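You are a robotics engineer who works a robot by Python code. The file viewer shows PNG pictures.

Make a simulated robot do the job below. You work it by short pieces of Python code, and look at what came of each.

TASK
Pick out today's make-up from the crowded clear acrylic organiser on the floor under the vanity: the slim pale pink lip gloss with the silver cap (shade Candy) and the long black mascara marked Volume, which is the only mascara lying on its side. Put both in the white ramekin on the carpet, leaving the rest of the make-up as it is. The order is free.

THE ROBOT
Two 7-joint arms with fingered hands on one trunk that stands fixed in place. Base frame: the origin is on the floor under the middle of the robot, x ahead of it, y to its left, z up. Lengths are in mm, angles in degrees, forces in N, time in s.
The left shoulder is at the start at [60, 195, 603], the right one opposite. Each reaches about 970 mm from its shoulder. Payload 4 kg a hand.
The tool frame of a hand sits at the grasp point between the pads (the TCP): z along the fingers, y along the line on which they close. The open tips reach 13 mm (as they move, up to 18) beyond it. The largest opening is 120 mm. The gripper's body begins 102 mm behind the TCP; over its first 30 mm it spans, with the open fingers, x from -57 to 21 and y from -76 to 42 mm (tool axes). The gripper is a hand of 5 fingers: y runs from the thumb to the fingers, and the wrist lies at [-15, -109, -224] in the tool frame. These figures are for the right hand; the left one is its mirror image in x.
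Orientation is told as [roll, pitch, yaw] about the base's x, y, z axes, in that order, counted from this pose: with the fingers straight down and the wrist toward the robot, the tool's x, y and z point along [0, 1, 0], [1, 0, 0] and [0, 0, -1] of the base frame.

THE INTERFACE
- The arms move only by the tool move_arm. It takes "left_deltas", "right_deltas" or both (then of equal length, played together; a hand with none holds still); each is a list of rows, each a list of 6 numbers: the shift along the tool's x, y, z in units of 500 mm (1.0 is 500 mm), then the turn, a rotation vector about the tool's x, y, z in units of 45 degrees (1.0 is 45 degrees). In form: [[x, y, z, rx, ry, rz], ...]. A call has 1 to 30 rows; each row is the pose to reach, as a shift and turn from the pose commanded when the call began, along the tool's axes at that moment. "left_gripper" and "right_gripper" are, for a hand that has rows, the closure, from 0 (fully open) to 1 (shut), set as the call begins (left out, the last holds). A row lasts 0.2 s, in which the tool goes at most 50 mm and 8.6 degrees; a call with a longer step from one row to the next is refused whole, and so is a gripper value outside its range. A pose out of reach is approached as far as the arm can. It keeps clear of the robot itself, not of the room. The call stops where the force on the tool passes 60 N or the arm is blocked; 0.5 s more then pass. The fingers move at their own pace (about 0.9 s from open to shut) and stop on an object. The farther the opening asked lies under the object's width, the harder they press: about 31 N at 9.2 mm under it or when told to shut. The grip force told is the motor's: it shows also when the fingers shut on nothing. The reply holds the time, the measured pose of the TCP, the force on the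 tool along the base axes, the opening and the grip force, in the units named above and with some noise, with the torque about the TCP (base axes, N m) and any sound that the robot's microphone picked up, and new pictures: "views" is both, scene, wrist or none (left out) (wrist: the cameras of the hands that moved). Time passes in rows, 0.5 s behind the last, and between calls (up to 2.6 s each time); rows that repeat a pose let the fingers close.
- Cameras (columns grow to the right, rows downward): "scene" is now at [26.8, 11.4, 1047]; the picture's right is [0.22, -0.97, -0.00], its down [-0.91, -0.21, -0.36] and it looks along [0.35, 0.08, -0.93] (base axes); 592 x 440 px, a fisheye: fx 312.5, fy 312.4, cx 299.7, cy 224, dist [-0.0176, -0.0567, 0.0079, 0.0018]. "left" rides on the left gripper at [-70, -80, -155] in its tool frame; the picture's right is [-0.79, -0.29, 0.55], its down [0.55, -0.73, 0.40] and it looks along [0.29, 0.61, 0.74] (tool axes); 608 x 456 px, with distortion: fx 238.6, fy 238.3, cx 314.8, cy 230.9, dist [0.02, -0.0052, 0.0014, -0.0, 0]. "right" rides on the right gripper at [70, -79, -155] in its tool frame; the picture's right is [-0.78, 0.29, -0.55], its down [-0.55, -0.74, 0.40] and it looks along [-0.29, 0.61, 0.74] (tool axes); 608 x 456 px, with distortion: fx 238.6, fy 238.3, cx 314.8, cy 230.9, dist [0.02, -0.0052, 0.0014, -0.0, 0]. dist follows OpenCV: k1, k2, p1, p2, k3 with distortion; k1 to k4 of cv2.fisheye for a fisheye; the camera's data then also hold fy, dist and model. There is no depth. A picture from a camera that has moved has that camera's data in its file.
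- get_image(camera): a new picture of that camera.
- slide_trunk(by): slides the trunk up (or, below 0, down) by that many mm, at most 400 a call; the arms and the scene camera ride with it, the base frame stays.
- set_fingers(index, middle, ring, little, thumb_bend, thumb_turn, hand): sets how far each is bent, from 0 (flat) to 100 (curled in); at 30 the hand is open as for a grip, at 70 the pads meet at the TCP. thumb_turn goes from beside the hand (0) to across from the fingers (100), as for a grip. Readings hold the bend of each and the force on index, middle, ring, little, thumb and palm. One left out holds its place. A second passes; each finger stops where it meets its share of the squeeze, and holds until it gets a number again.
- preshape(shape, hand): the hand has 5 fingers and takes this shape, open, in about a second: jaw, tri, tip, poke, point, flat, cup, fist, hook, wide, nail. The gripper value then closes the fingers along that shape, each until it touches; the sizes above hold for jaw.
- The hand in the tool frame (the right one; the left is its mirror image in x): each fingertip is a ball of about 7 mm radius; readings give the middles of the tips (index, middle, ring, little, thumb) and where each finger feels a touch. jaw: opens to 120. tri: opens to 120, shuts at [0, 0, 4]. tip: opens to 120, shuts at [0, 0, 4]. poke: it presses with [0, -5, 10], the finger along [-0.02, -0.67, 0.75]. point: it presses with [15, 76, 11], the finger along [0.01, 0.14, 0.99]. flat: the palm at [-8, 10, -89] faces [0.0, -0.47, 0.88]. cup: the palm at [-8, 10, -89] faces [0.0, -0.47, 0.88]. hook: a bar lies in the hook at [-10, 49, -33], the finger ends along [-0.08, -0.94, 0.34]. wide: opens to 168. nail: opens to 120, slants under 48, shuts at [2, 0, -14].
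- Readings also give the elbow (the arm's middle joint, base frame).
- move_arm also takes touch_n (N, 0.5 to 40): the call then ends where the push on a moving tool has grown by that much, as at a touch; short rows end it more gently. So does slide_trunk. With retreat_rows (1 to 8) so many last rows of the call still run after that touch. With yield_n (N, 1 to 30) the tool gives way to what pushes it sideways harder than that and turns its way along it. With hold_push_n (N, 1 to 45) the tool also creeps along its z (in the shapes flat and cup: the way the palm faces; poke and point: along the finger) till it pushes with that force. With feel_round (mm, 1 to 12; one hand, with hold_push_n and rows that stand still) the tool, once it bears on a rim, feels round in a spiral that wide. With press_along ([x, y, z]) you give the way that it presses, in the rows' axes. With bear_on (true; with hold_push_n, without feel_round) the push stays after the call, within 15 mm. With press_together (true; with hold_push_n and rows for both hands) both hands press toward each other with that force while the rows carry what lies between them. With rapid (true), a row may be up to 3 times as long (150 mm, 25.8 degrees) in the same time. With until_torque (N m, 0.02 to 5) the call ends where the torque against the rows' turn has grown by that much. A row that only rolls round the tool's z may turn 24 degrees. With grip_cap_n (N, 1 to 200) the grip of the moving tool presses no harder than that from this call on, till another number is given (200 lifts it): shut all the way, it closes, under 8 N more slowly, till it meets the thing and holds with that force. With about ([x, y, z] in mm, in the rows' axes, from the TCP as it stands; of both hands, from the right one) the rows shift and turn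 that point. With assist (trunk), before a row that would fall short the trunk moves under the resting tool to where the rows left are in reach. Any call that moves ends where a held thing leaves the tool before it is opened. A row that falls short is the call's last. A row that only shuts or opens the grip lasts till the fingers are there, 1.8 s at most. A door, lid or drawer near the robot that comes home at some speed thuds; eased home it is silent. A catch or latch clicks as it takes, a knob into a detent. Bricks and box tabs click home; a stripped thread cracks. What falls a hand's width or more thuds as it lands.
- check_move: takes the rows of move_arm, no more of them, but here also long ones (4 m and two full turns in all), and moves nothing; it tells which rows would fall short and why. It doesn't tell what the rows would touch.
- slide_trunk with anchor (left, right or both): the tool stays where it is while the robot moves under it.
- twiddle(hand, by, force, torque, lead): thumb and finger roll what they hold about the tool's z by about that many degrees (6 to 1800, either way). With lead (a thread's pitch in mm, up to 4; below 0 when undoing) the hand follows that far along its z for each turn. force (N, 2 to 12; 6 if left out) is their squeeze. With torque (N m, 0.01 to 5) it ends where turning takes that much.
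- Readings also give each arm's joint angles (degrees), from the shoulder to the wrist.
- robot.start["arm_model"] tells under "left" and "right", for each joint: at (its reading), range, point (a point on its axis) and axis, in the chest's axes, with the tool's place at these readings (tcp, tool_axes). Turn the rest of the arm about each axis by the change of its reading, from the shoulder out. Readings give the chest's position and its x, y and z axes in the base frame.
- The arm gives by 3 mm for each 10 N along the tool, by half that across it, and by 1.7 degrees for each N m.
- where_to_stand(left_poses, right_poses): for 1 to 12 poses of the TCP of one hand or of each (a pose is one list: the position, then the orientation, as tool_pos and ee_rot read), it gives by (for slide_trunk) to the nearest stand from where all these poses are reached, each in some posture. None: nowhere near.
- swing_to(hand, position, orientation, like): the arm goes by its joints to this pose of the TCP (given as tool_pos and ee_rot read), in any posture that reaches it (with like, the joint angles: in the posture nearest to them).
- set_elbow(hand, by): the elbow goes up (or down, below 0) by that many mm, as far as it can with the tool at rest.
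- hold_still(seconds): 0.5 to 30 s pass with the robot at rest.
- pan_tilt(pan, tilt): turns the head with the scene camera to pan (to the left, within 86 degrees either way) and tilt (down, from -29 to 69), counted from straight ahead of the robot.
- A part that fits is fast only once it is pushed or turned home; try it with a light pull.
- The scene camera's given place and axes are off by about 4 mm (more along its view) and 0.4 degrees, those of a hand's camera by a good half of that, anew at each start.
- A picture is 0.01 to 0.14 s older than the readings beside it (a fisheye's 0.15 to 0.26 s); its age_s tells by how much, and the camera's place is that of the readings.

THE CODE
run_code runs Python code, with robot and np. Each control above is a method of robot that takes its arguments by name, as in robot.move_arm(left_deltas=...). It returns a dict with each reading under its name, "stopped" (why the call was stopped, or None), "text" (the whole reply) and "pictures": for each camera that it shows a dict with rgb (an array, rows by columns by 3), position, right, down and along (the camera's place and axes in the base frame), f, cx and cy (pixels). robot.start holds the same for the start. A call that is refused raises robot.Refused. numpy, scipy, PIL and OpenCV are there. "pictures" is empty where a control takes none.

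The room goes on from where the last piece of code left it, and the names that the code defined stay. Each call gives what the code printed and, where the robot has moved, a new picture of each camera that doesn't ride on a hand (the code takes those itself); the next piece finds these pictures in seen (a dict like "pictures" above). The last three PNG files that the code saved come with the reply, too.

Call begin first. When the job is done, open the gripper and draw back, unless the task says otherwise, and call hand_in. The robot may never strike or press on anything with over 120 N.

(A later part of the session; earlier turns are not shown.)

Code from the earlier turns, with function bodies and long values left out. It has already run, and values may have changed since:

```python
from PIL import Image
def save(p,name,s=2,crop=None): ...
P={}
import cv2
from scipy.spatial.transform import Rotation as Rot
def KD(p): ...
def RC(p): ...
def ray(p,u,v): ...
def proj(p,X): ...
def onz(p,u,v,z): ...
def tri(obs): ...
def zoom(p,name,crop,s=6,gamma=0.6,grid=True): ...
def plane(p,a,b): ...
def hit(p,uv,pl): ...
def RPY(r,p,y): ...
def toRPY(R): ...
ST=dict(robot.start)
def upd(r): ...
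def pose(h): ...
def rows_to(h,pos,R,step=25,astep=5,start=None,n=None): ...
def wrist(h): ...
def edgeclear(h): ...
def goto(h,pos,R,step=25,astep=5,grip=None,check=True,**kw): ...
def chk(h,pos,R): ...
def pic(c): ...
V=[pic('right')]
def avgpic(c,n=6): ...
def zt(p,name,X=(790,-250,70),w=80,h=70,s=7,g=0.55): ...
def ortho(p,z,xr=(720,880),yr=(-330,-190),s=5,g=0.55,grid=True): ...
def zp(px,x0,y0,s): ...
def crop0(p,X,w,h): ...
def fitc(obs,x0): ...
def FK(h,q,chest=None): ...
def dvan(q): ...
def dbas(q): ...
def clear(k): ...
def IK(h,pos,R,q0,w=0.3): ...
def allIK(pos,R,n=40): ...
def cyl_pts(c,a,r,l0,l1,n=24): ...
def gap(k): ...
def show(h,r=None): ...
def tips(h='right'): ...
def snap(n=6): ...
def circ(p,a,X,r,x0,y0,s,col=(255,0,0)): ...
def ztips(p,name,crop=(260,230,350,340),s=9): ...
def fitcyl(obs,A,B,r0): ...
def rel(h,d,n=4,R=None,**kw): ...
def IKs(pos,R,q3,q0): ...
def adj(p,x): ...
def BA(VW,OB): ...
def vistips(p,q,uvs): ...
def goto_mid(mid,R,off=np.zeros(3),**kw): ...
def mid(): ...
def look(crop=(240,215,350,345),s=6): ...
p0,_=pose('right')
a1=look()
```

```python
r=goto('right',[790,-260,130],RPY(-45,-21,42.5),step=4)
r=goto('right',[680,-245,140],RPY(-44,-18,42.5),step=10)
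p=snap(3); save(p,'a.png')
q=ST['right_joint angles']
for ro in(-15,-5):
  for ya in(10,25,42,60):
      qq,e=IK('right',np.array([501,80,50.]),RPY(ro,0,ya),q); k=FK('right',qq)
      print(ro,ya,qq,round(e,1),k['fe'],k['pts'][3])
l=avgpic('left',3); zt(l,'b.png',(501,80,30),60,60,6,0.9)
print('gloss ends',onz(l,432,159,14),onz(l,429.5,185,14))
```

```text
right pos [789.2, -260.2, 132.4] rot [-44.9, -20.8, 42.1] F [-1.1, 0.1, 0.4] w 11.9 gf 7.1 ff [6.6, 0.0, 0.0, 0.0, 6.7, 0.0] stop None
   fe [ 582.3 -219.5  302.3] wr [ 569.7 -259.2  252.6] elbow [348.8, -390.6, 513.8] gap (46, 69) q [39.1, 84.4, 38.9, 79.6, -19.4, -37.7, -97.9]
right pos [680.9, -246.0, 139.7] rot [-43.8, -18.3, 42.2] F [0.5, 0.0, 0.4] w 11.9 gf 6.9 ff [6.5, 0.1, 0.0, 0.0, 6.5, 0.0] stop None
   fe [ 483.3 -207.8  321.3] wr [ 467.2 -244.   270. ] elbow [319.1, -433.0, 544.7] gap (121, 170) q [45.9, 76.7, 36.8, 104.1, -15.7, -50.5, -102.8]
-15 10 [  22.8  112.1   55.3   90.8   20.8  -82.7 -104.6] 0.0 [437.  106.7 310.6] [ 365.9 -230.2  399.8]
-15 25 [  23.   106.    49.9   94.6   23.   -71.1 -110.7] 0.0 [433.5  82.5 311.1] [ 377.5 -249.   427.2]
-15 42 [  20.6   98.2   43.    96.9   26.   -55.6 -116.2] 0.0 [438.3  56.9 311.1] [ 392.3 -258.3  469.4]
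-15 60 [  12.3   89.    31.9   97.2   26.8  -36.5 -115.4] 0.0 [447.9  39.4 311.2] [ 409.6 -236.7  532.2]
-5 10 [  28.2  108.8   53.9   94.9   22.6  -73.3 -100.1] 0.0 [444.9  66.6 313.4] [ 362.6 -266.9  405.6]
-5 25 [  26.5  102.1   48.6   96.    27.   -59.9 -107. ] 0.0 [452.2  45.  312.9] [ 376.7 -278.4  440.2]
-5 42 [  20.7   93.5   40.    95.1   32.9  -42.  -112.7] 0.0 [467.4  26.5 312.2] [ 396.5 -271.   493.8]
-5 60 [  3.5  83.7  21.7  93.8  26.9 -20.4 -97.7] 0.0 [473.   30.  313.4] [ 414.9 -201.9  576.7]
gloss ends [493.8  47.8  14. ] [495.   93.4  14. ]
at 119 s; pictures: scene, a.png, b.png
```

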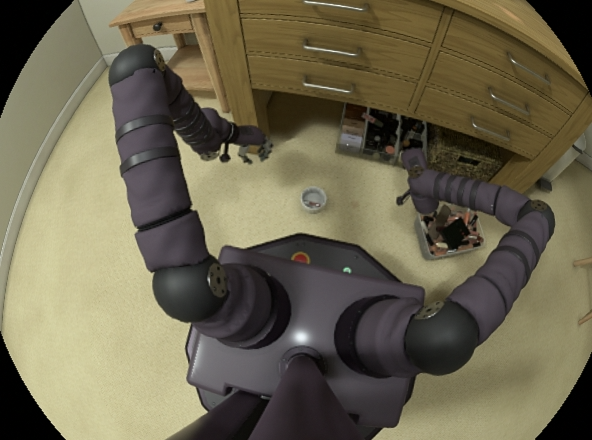

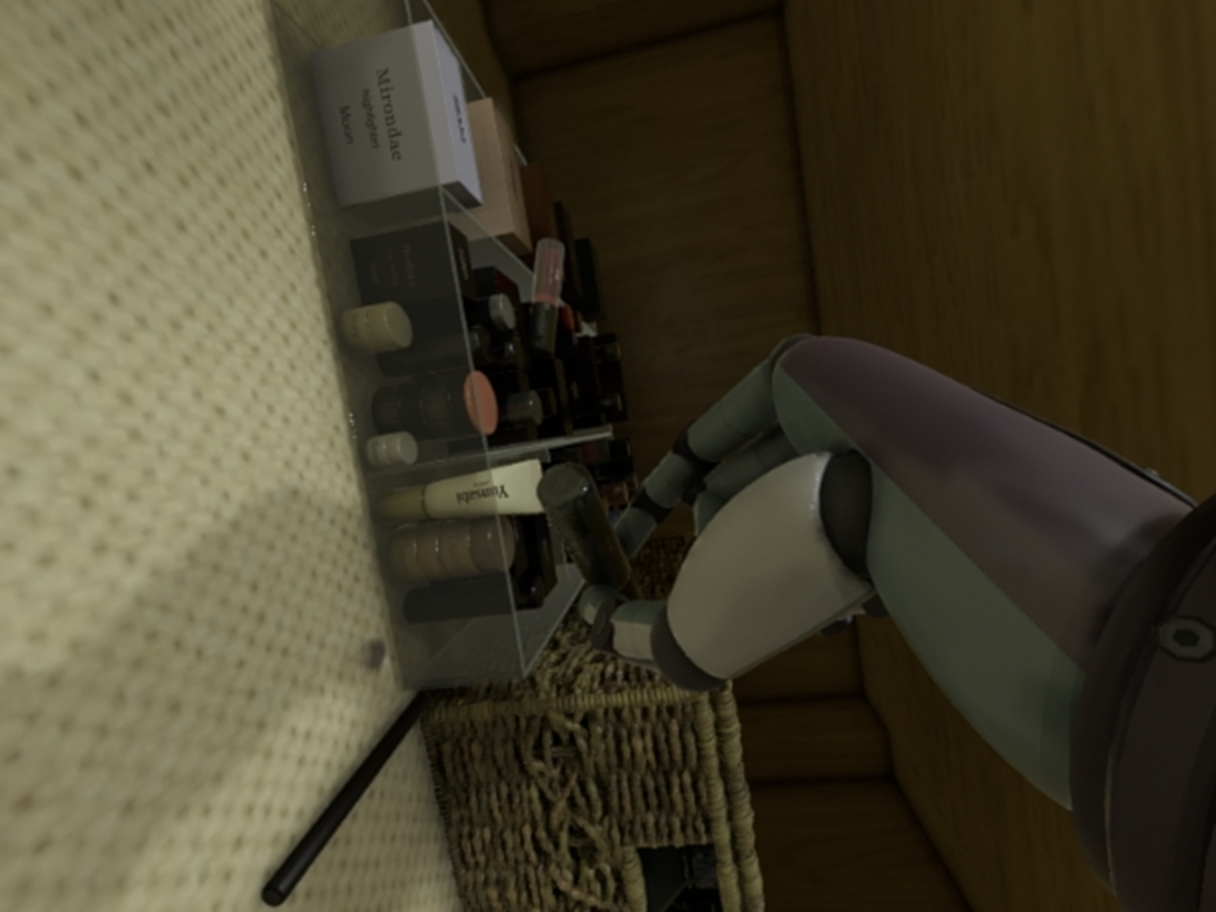

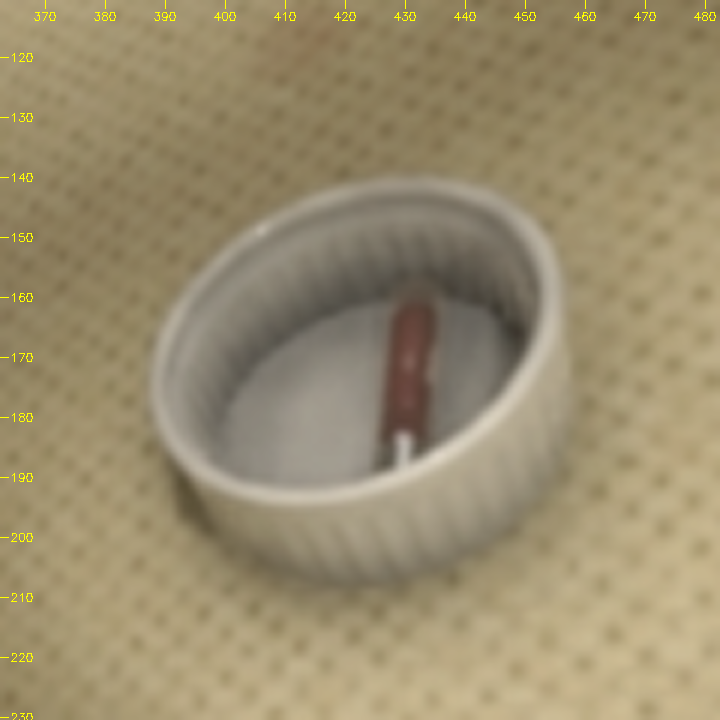

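```python
dm_t=RPY(-44,-6.9,42.7).T@(np.array([-70.3,76.6,2.0])/np.linalg.norm([70.3,76.6,2.0])); pin_t=np.array([0,-0.5,4.5]); print(np.round(dm_t*100))
Rq=RPY(-10,0,45)
chk('right',[600,-110,130],RPY(-28,-5,45))
r=goto('right',[600,-110,130],RPY(-28,-5,45),step=14,astep=2.5)
C=np.array([501.5,78.5,0]); u=np.array([0.707,-0.707,0])
pin=C+u*(-16)+[0,0,110]
chk('right',pin-Rq@pin_t,Rq)
r=goto('right',pin-Rq@pin_t,Rq,step=14,astep=2.5)
def both(name):
    p=snap(3); l=avgpic('left',2); pp,R=p['pose']; P0=pp+R@pin_t; d=R@dm_t
    outs=[]
    for q,(x0,y0) in((p,(215,205)),(l,(350,80))):
        a=zoom(q,'t.png',(x0,y0,x0+140,y0+150),5,0.8)
        for X in(P0-53*d,P0,P0+57*d):
            uu,vv=(proj(q,X)[0]-[x0,y0]+.5)*5; cv2.drawMarker(a,(int(uu),int(vv)),(255,0,0),cv2.MARKER_CROSS,10,1)
        c=(proj(q,[C+[42*np.cos(t),42*np.sin(t),46] for t in np.linspace(0,6.28,50)])-[x0,y0]+.5)*5
        cv2.polylines(a,[c.astype(np.int32)],True,(0,255,0),1); outs.append(a)
    Image.fromarray(np.hstack(outs)).save(name); print('cap end',P0-53*d,'pinch',P0,'body end',P0+57*d); return p,l
p,l=both('a.png')
```

```text
[ 71.   1. -71.]
every row is in reach
right fingertips at the last pose, as now bent (base frame): [[610.0, -103.0, 126.0], [572.0, -100.0, 195.0], [578.0, -109.0, 209.0], [584.0, -117.0, 220.0], [590.0, -123.0, 125.0]]
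right pos [596.7, -110.7, 130.0] rot [-28.1, -4.8, 45.3] F [-0.2, -0.4, -0.5] w 11.9 gf 6.6 ff [6.6, 0.0, 0.1, 0.0, 6.5, 0.0] stop None
   fe [ 478.6 -104.6  372.4] wr [ 444.6 -133.5  325.2] elbow [372.5, -362.8, 589.3] gap (125, 265) q [29.9, 73.0, 34.9, 108.6, 16.6, -45.4, -111.5]
every row is in reach
right fingertips at the last pose, as now bent (base frame): [[502.0, 98.0, 109.0], [484.0, 90.0, 185.0], [494.0, 79.0, 195.0], [502.0, 69.0, 202.0], [482.0, 79.0, 110.0]]
right pos [490.2, 91.3, 115.0] rot [-10.0, 0.1, 45.2] F [-0.4, 0.4, -0.3] w 12.0 gf 6.9 ff [6.6, 0.2, 0.0, 0.1, 6.6, 0.0] stop None
   fe [441.7  54.3 378.8] wr [395.7  32.  338.9] elbow [406.4, -257.8, 551.8] gap (162, 412) q [14.5, 85.6, 41.0, 103.4, 37.1, -48.8, -111.4]
cap end [520.9  59.5  80. ] pinch [490.4  90.3 110.5] body end [457.5 123.4 143.2]
at 126 s; pictures: scene, t.png, a.png
```

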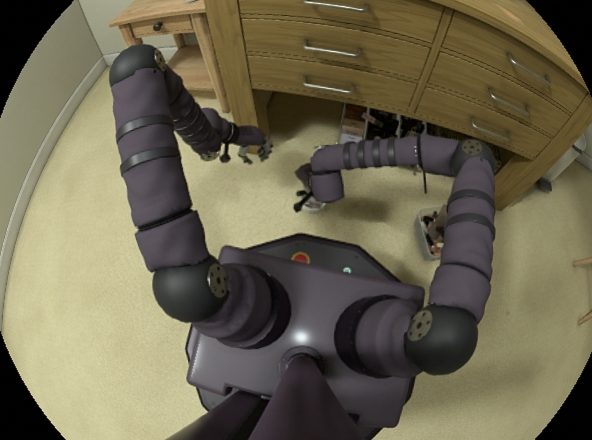

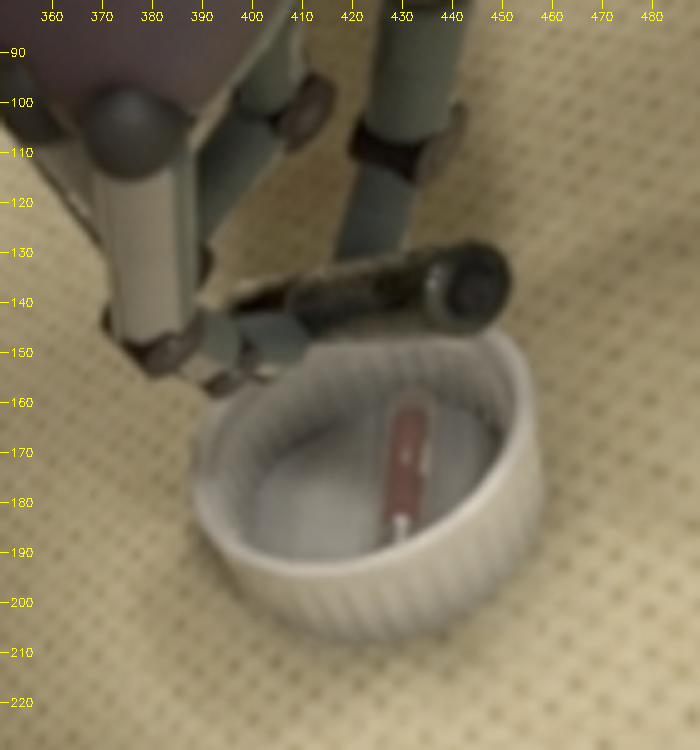

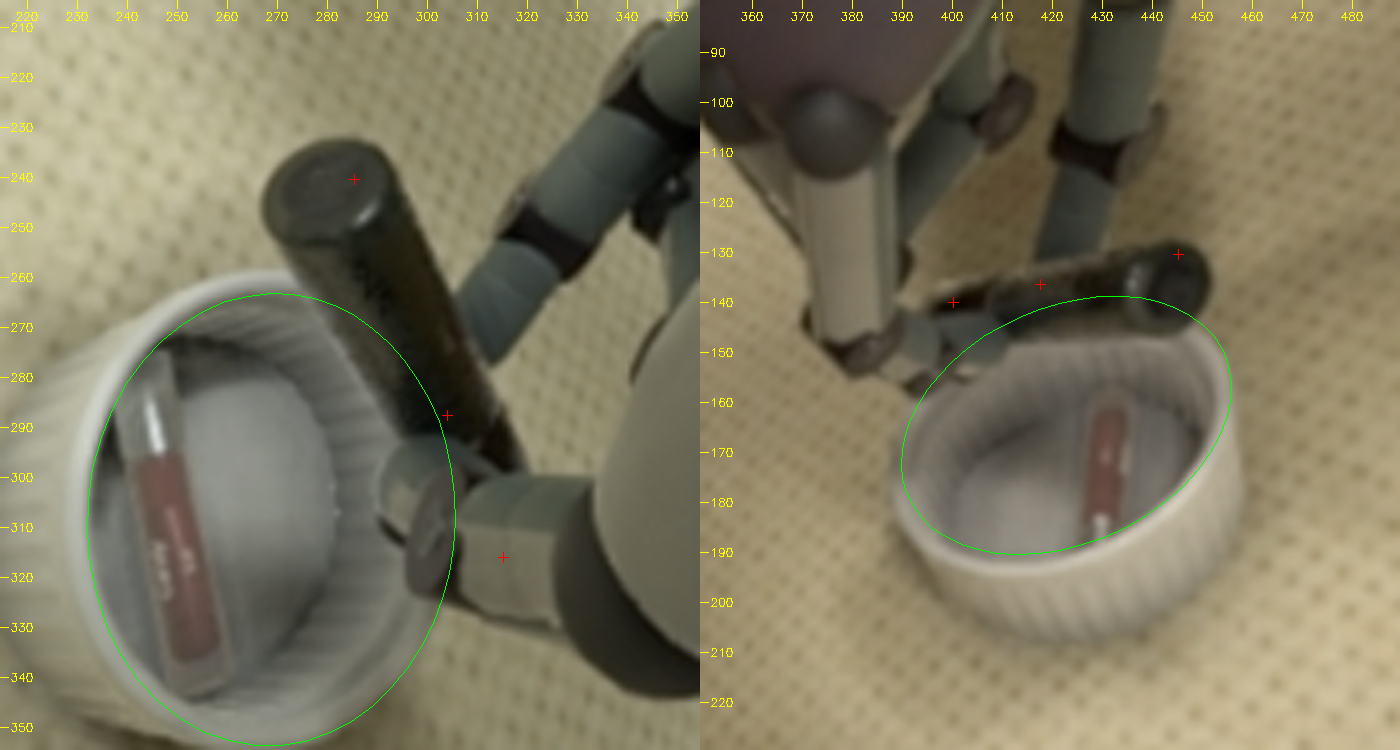

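```python
dm_t=Rot.from_rotvec([0,-3.5,0],degrees=True).as_matrix()@dm_t; print(np.round(dm_t*100))
C=np.array([500.5,80,0]); Rq=RPY(-7,0,45)
pin=C+u*(-17)+[0,0,60]
r=goto('right',pin-Rq@pin_t,Rq,step=6,astep=1,touch_n=3)
p,l=both('a.png')
```

```text
[ 75.   1. -66.]
right pos [489.5, 92.4, 63.9] rot [-7.2, 0.0, 45.0] F [0.0, 0.2, 0.0] w 11.9 gf 6.9 ff [6.0, 0.0, 0.0, 0.0, 6.1, 0.1] stop None
   fe [449.4  46.7 327.4] wr [402.5  25.3 288.1] elbow [405.2, -255.6, 512.9] gap (160, 380) q [16.6, 91.4, 38.8, 97.9, 32.6, -44.0, -110.7]
cap end [520.3  60.8  29.4] pinch [489.5  91.8  59.4] body end [456.4 125.1  91.7]
at 129 s; pictures: scene, t.png, a.png
```

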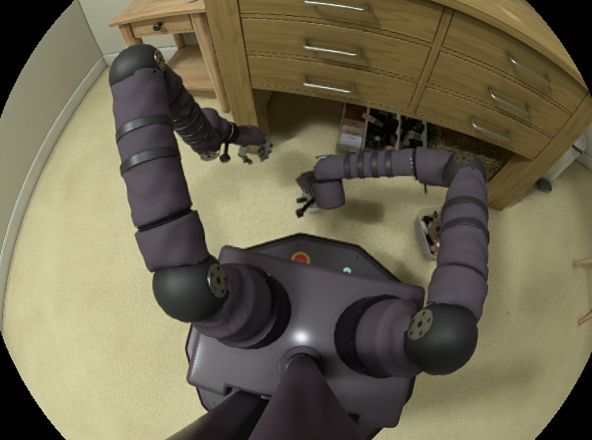

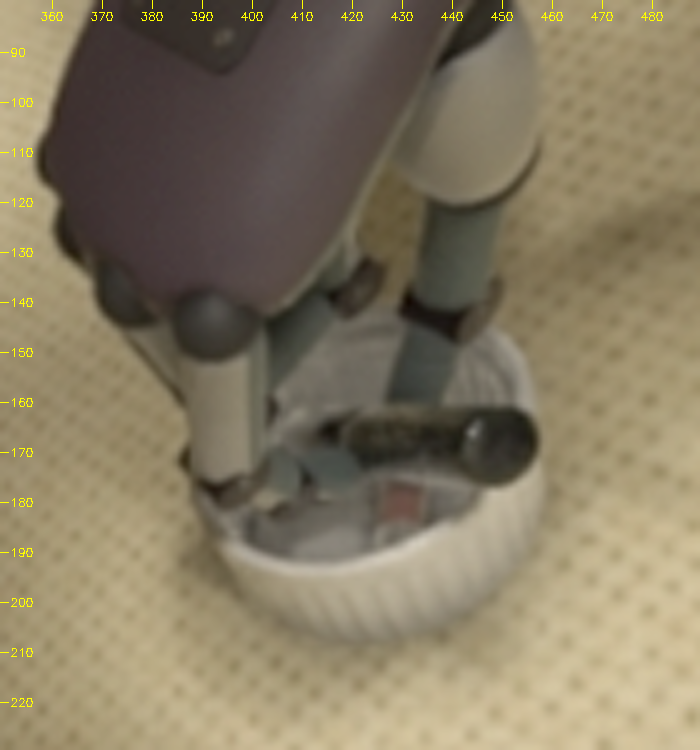

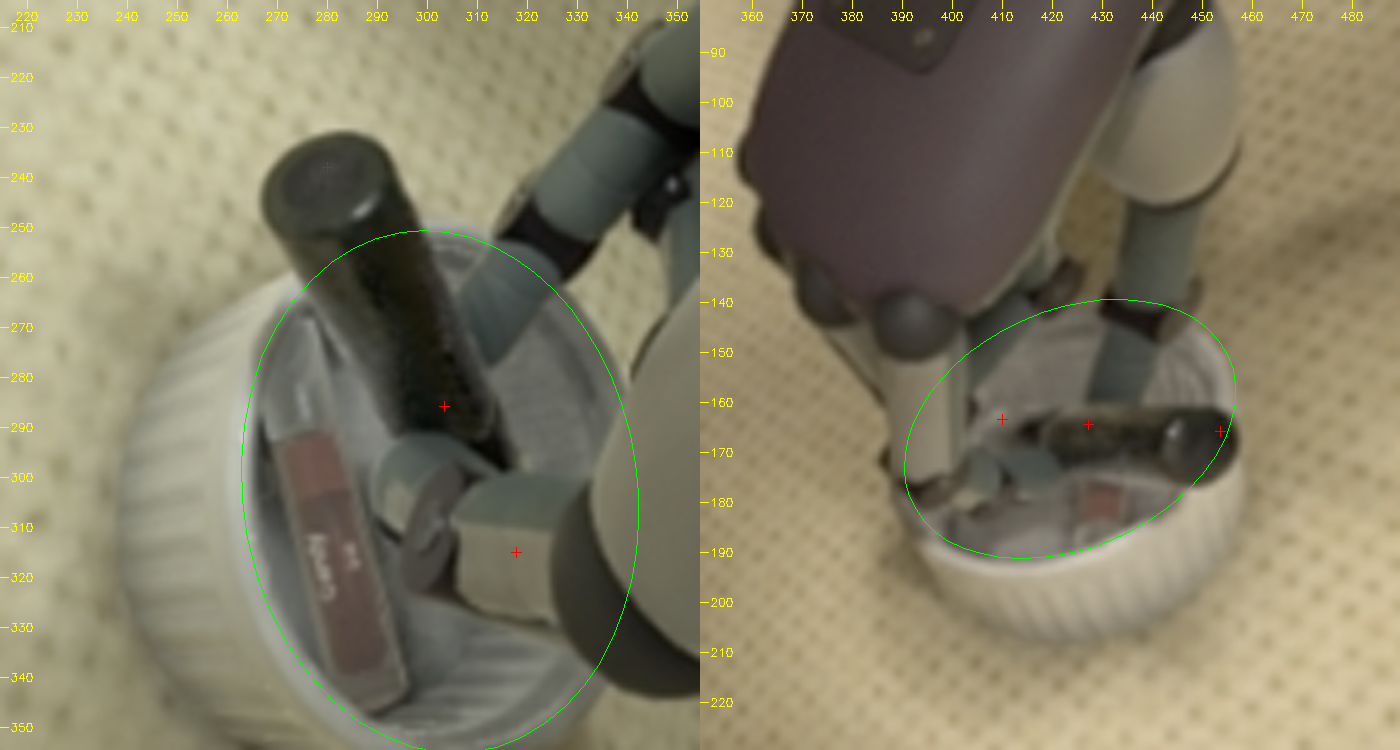

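```python
rel('right',[0,0,-17],n=12,touch_n=1.5); print(ST['right_touch'])
p,l=both('a.png'); print(ST['right_force'],ST.get('right_mean force'))
```

```text
right pos [489.0, 93.6, 47.2] rot [-7.1, -0.1, 45.1] F [-0.3, 0.4, 1.5] w 11.7 gf 7.2 ff [6.7, 0.1, 0.1, 0.0, 7.1, 0.1] stop stopped in row 12 (right hand): the force on the tool changed by as much as was asked; the commanded pose now lies on the row's line, as far along as the tool got
   fe [448.8  47.1 310.8] wr [402.4  24.8 271.4] elbow [402.7, -248.8, 501.1] gap (165, 374) q [16.5, 93.2, 37.7, 96.0, 30.8, -43.2, -109.7]
[[0.1, 8.7, 5.5], None, None, None, [0.0, -9.0, 4.0]]
cap end [520.1  60.7  12.6] pinch [489.3  91.7  42.6] body end [456.1 125.   74.9]
[-0.3, 0.2, 4.9] [-0.13, -0.42, 2.65]
at 133 s; pictures: scene, t.png, a.png
```

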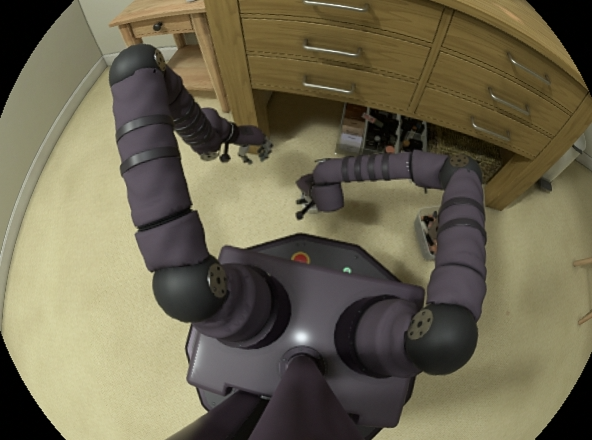

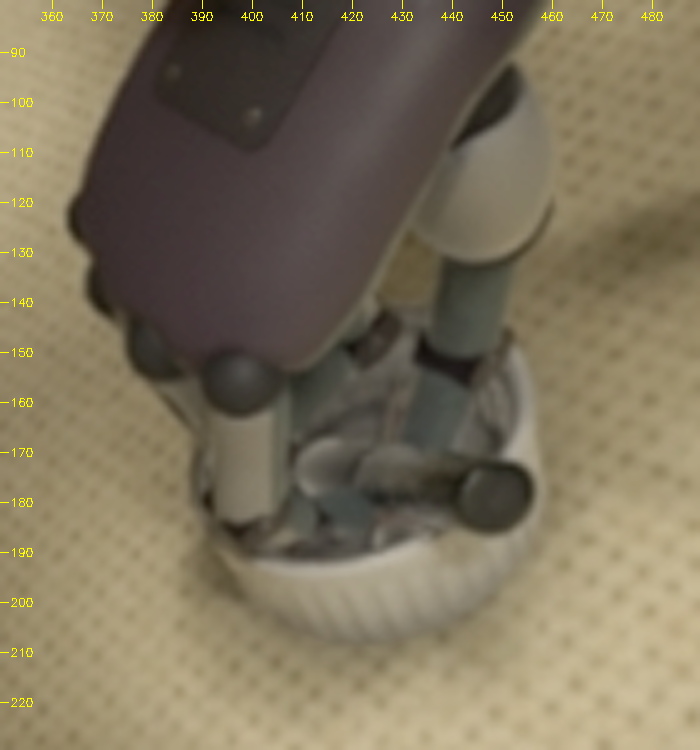

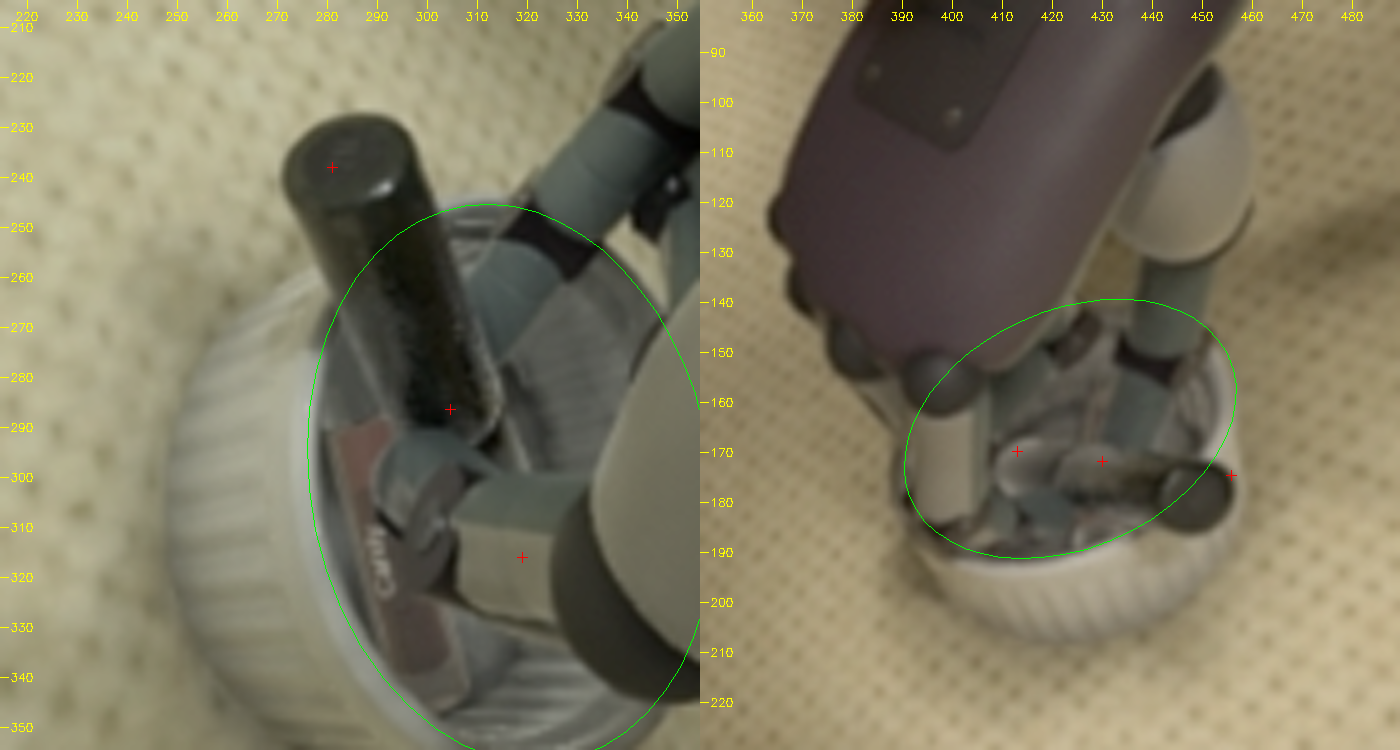

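```python
rel('right',[0,0,0.8],n=1)
r=upd(robot.move_arm(right_deltas=[[0]*6]*4,right_gripper=0.79)); show('right')
p,l=both('a.png')
rel('right',[0,0,30],n=8,touch_n=3)
rel('right',[0,0,50],n=5)
p,l=both('b.png')
```

```text
right pos [489.2, 92.3, 47.1] rot [-7.1, -0.2, 45.1] F [-0.3, -0.6, 3.4] w 12.6 gf 7.3 ff [7.1, 0.0, 0.0, 0.1, 7.5, 0.0] stop None
   fe [448.6  47.  309.8] wr [402.2  24.6 270.4] elbow [402.7, -248.8, 501.1] gap (166, 374) q [16.5, 93.3, 37.6, 95.9, 30.7, -43.0, -109.7]
right pos [490.8, 92.8, 44.1] rot [-7.0, -0.3, 45.0] F [-0.9, -1.6, 2.1] w 26.7 gf 0.1 ff [3.5, 0.0, 0.0, 0.1, 0.0, 0.0] stop None
   fe [448.4  47.7 307.7] wr [402.2  25.1 268.2] elbow [401.0, -248.7, 500.6] gap (167, 373) q [16.4, 93.6, 37.5, 95.6, 30.3, -42.9, -109.4]
cap end [521.2  61.2   9.3] pinch [490.5  92.2  39.3] body end [457.3 125.4  71.7]
right pos [489.3, 93.4, 77.0] rot [-7.1, -0.3, 45.0] F [0.3, 0.2, 0.3] w 26.7 gf 0.1 ff [0.1, 0.0, 0.1, 0.0, 0.1, 0.0] stop None
   fe [448.7  47.3 339.7] wr [401.9  25.4 300.4] elbow [404.7, -254.9, 525.0] gap (158, 388) q [15.9, 89.6, 38.9, 99.3, 34.0, -44.2, -110.2]
right pos [490.6, 92.1, 125.5] rot [-7.1, -0.3, 45.0] F [0.3, 0.4, 0.2] w 26.7 gf 0.1 ff [0.1, 0.0, 0.1, 0.1, 0.2, 0.0] stop None
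   fe [450.3  44.2 389.1] wr [403.   23.4 349.9] elbow [405.6, -262.2, 562.8] gap (154, 414) q [15.1, 83.8, 41.1, 103.7, 39.4, -45.4, -111.2]
cap end [521.5  60.4  91. ] pinch [490.7  91.4 121. ] body end [457.5 124.7 153.3]
at 143 s; pictures: scene, a.png, t.png, b.png
```

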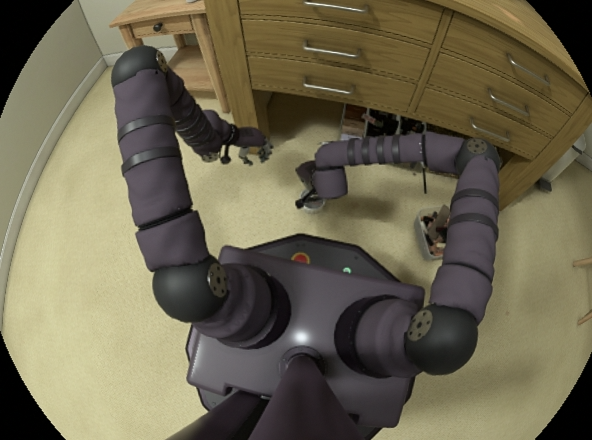

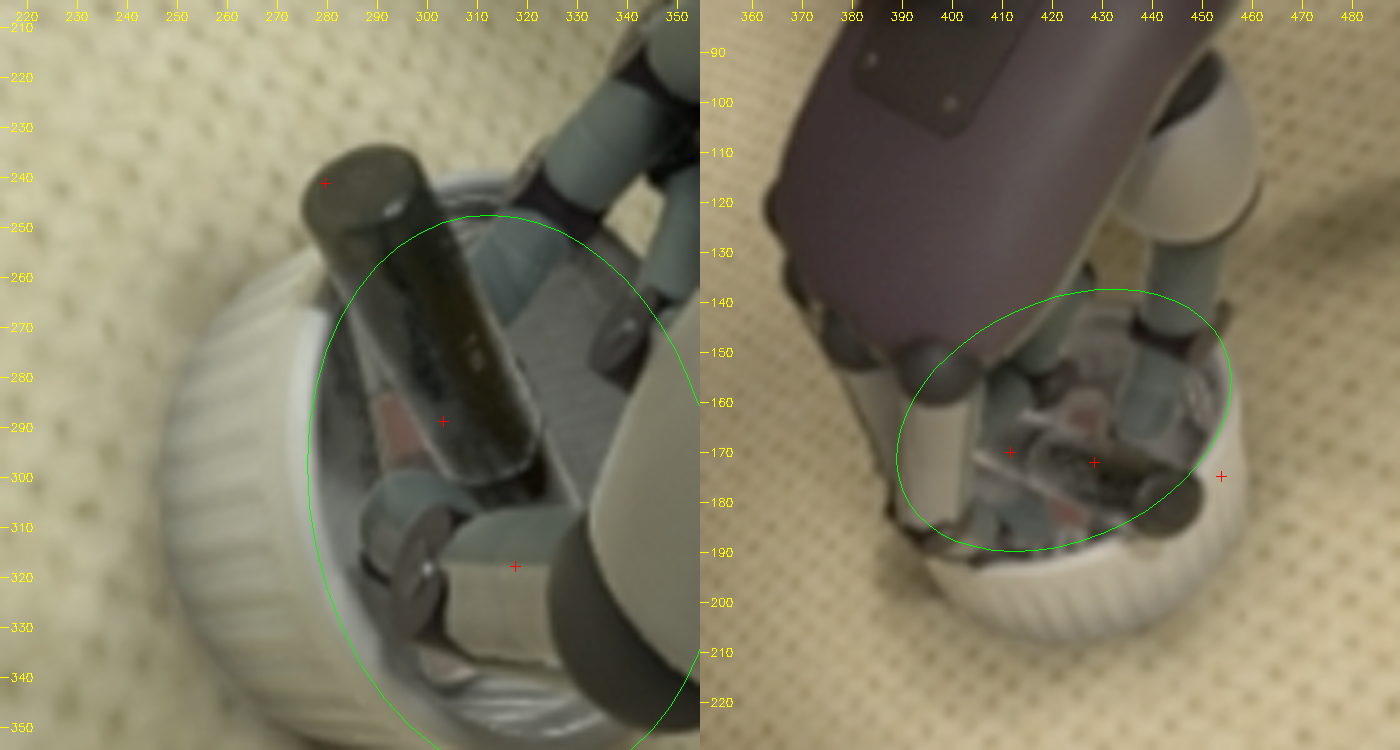

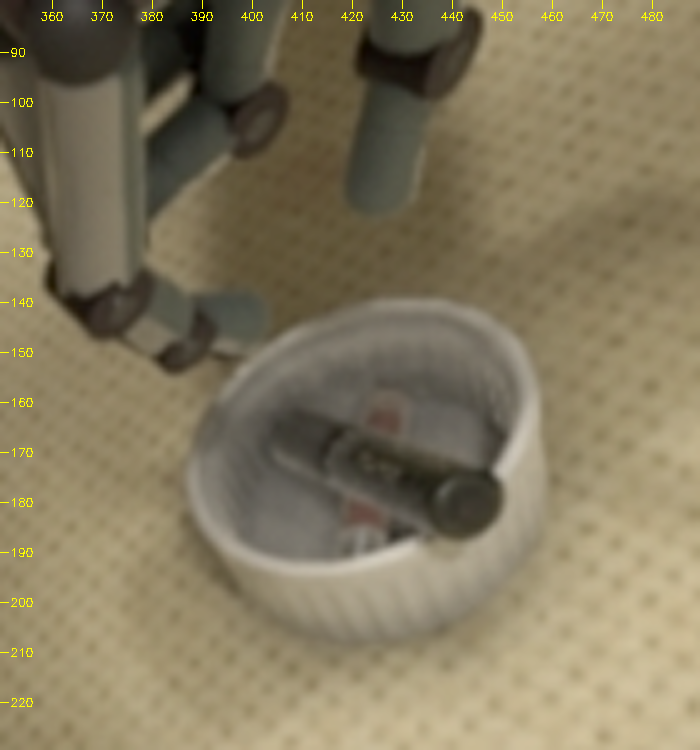

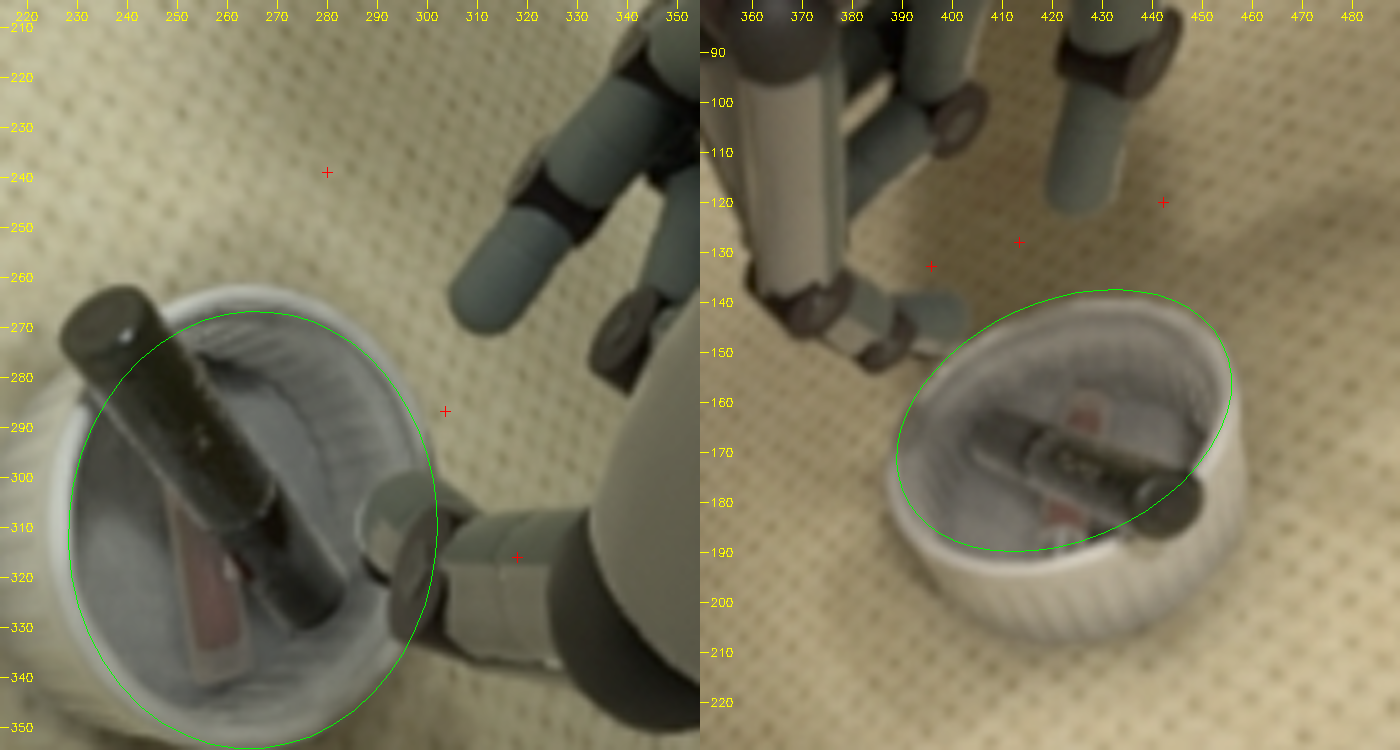

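```python
r=goto('right',[540,-100,200],RPY(-5,-8,20),step=18,astep=3)
r=goto('right',[638.7,-260.8,159],RPY(-0.2,-14.6,-0.4),step=18,astep=3,grip=0.7)
p=snap(4)
a=zoom(V[0],'t.png',(0,40,350,310),2,0.55,False); b=zoom(p,'t.png',(0,40,350,310),2,0.55,False)
Image.fromarray(np.hstack([a,b])).save('a.png')
r=goto('right',[540,-280,240],RPY(0,-5,0),step=18,astep=3)
r=goto('right',[526,-390,330],RPY(0,0,0),step=18,astep=3,grip=0.0)
p=snap(4)
a=zoom(P['right'],'t.png',(30,0,350,456),2,0.6,False); b=zoom(p,'t.png',(30,0,350,456),2,0.6,False)
Image.fromarray(np.hstack([a,b])).save('b.png')
r=goto('left',[490,250,260],RPY(0,0,-45),step=15,grip=0.0)
upd(robot.hold_still(seconds=3))
l=avgpic('left',3); zt(l,'t.png',(501,80,30),60,60,6,0.9);
```

```text
right pos [540.4, -100.0, 201.2] rot [-4.9, -7.9, 19.9] F [0.0, 0.7, -0.2] w 26.7 gf 0.0 ff [0.0, 0.0, 0.1, 0.0, 0.0, 0.0] stop None
   fe [ 451.6 -129.6  454.7] wr [ 407.8 -143.1  408.7] elbow [331.1, -414.7, 624.2] gap (143, 320) q [40.2, 65.7, 47.8, 120.6, 32.0, -49.7, -94.8]
right pos [638.2, -260.6, 158.4] rot [-0.6, -14.2, -0.1] F [-0.3, -1.1, 0.8] w 35.1 gf 0.1 ff [0.0, 0.0, 0.0, 0.0, 0.0, 0.0] stop None
   fe [ 517.1 -268.2  401. ] wr [ 476.7 -271.9  350.4] elbow [286.7, -467.8, 581.5] gap (85, 197) q [53.3, 69.4, 47.7, 103.8, 21.7, -40.1, -87.0]
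right pos [539.8, -279.8, 240.3] rot [0.2, -5.3, -0.4] F [-0.5, 0.2, 0.2] w 35.1 gf 0.1 ff [0.0, 0.0, 0.0, 0.1, 0.0, 0.0] stop None
   fe [ 458.3 -295.1  498. ] wr [ 410.4 -294.3  454.4] elbow [231.7, -479.2, 708.4] gap (141, 311) q [57.8, 47.8, 48.5, 120.0, 42.2, -35.1, -90.3]
right pos [527.5, -391.5, 329.4] rot [0.3, -0.1, 0.4] F [1.2, 0.5, -0.1] w 119.7 gf 0.0 ff [0.1, 0.1, 0.0, 0.0, 0.0, 0.0] stop None
   fe [ 433.9 -467.9  567. ] wr [ 417.3 -406.3  555. ] elbow [153.2, -467.3, 783.9] gap (139, 380) q [70.6, 30.8, 44.1, 110.6, 111.3, -11.8, -161.7]
left pos [490.3, 249.8, 265.6] rot [-0.1, 0.0, -45.0] F [0.0, 0.6, 0.1] w 111.9 gf 0.0 ff [0.0, 0.0, 0.0, 0.1, 0.0, 0.0] stop None
   fe [374.7 294.9 487.9] wr [422.9 338.1 490.8] elbow [266.0, 337.4, 823.5] gap (148, 674) q [11.1, 31.1, -11.0, 134.7, -70.3, -22.1, 4.1]
at 161 s; pictures: scene, a.png, b.png, t.png
```

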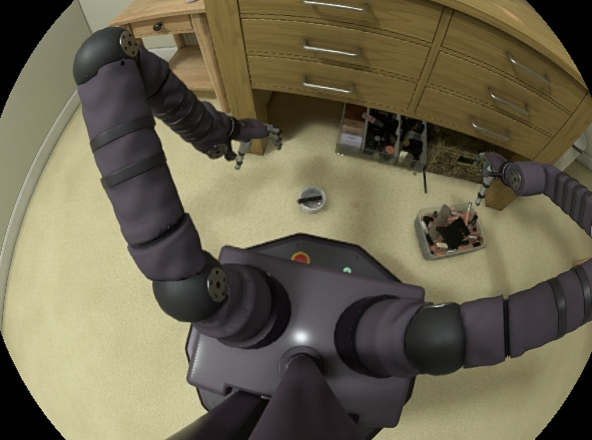

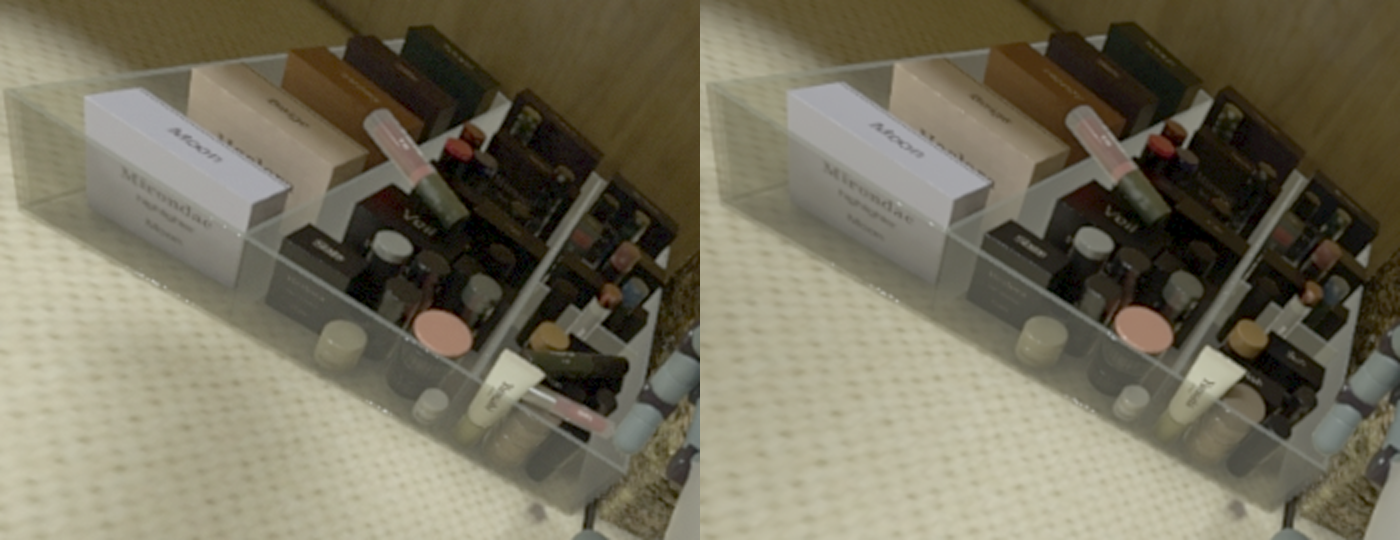

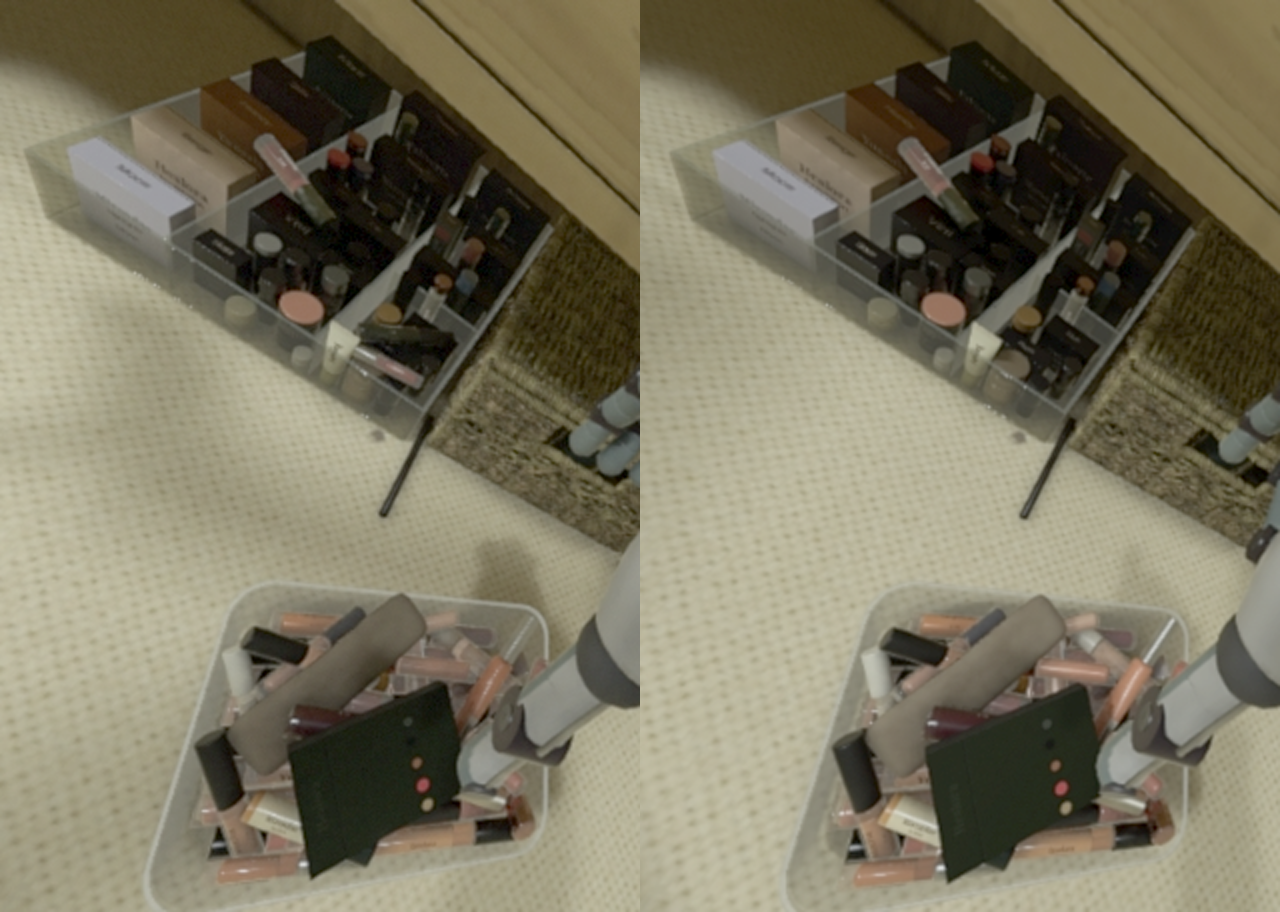

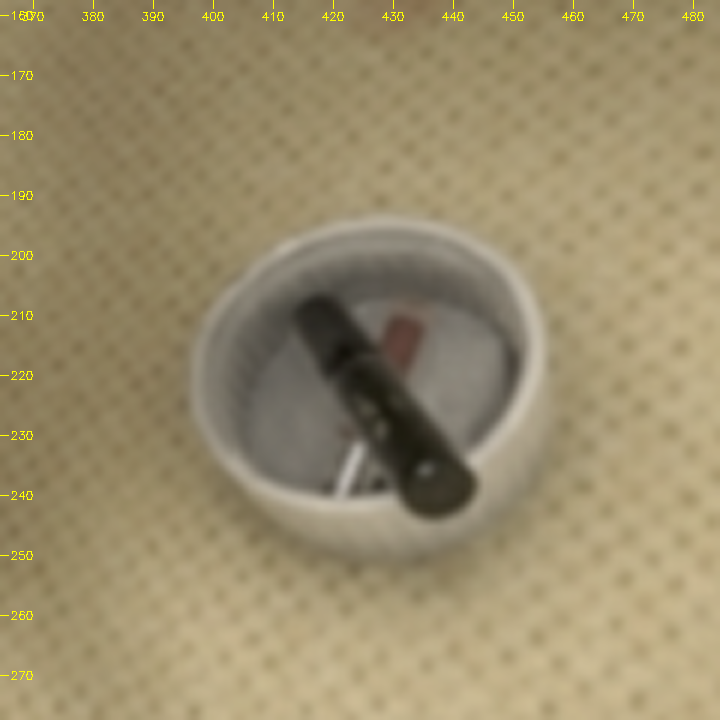

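Request:
hand_in()

```text
Handed in.
```

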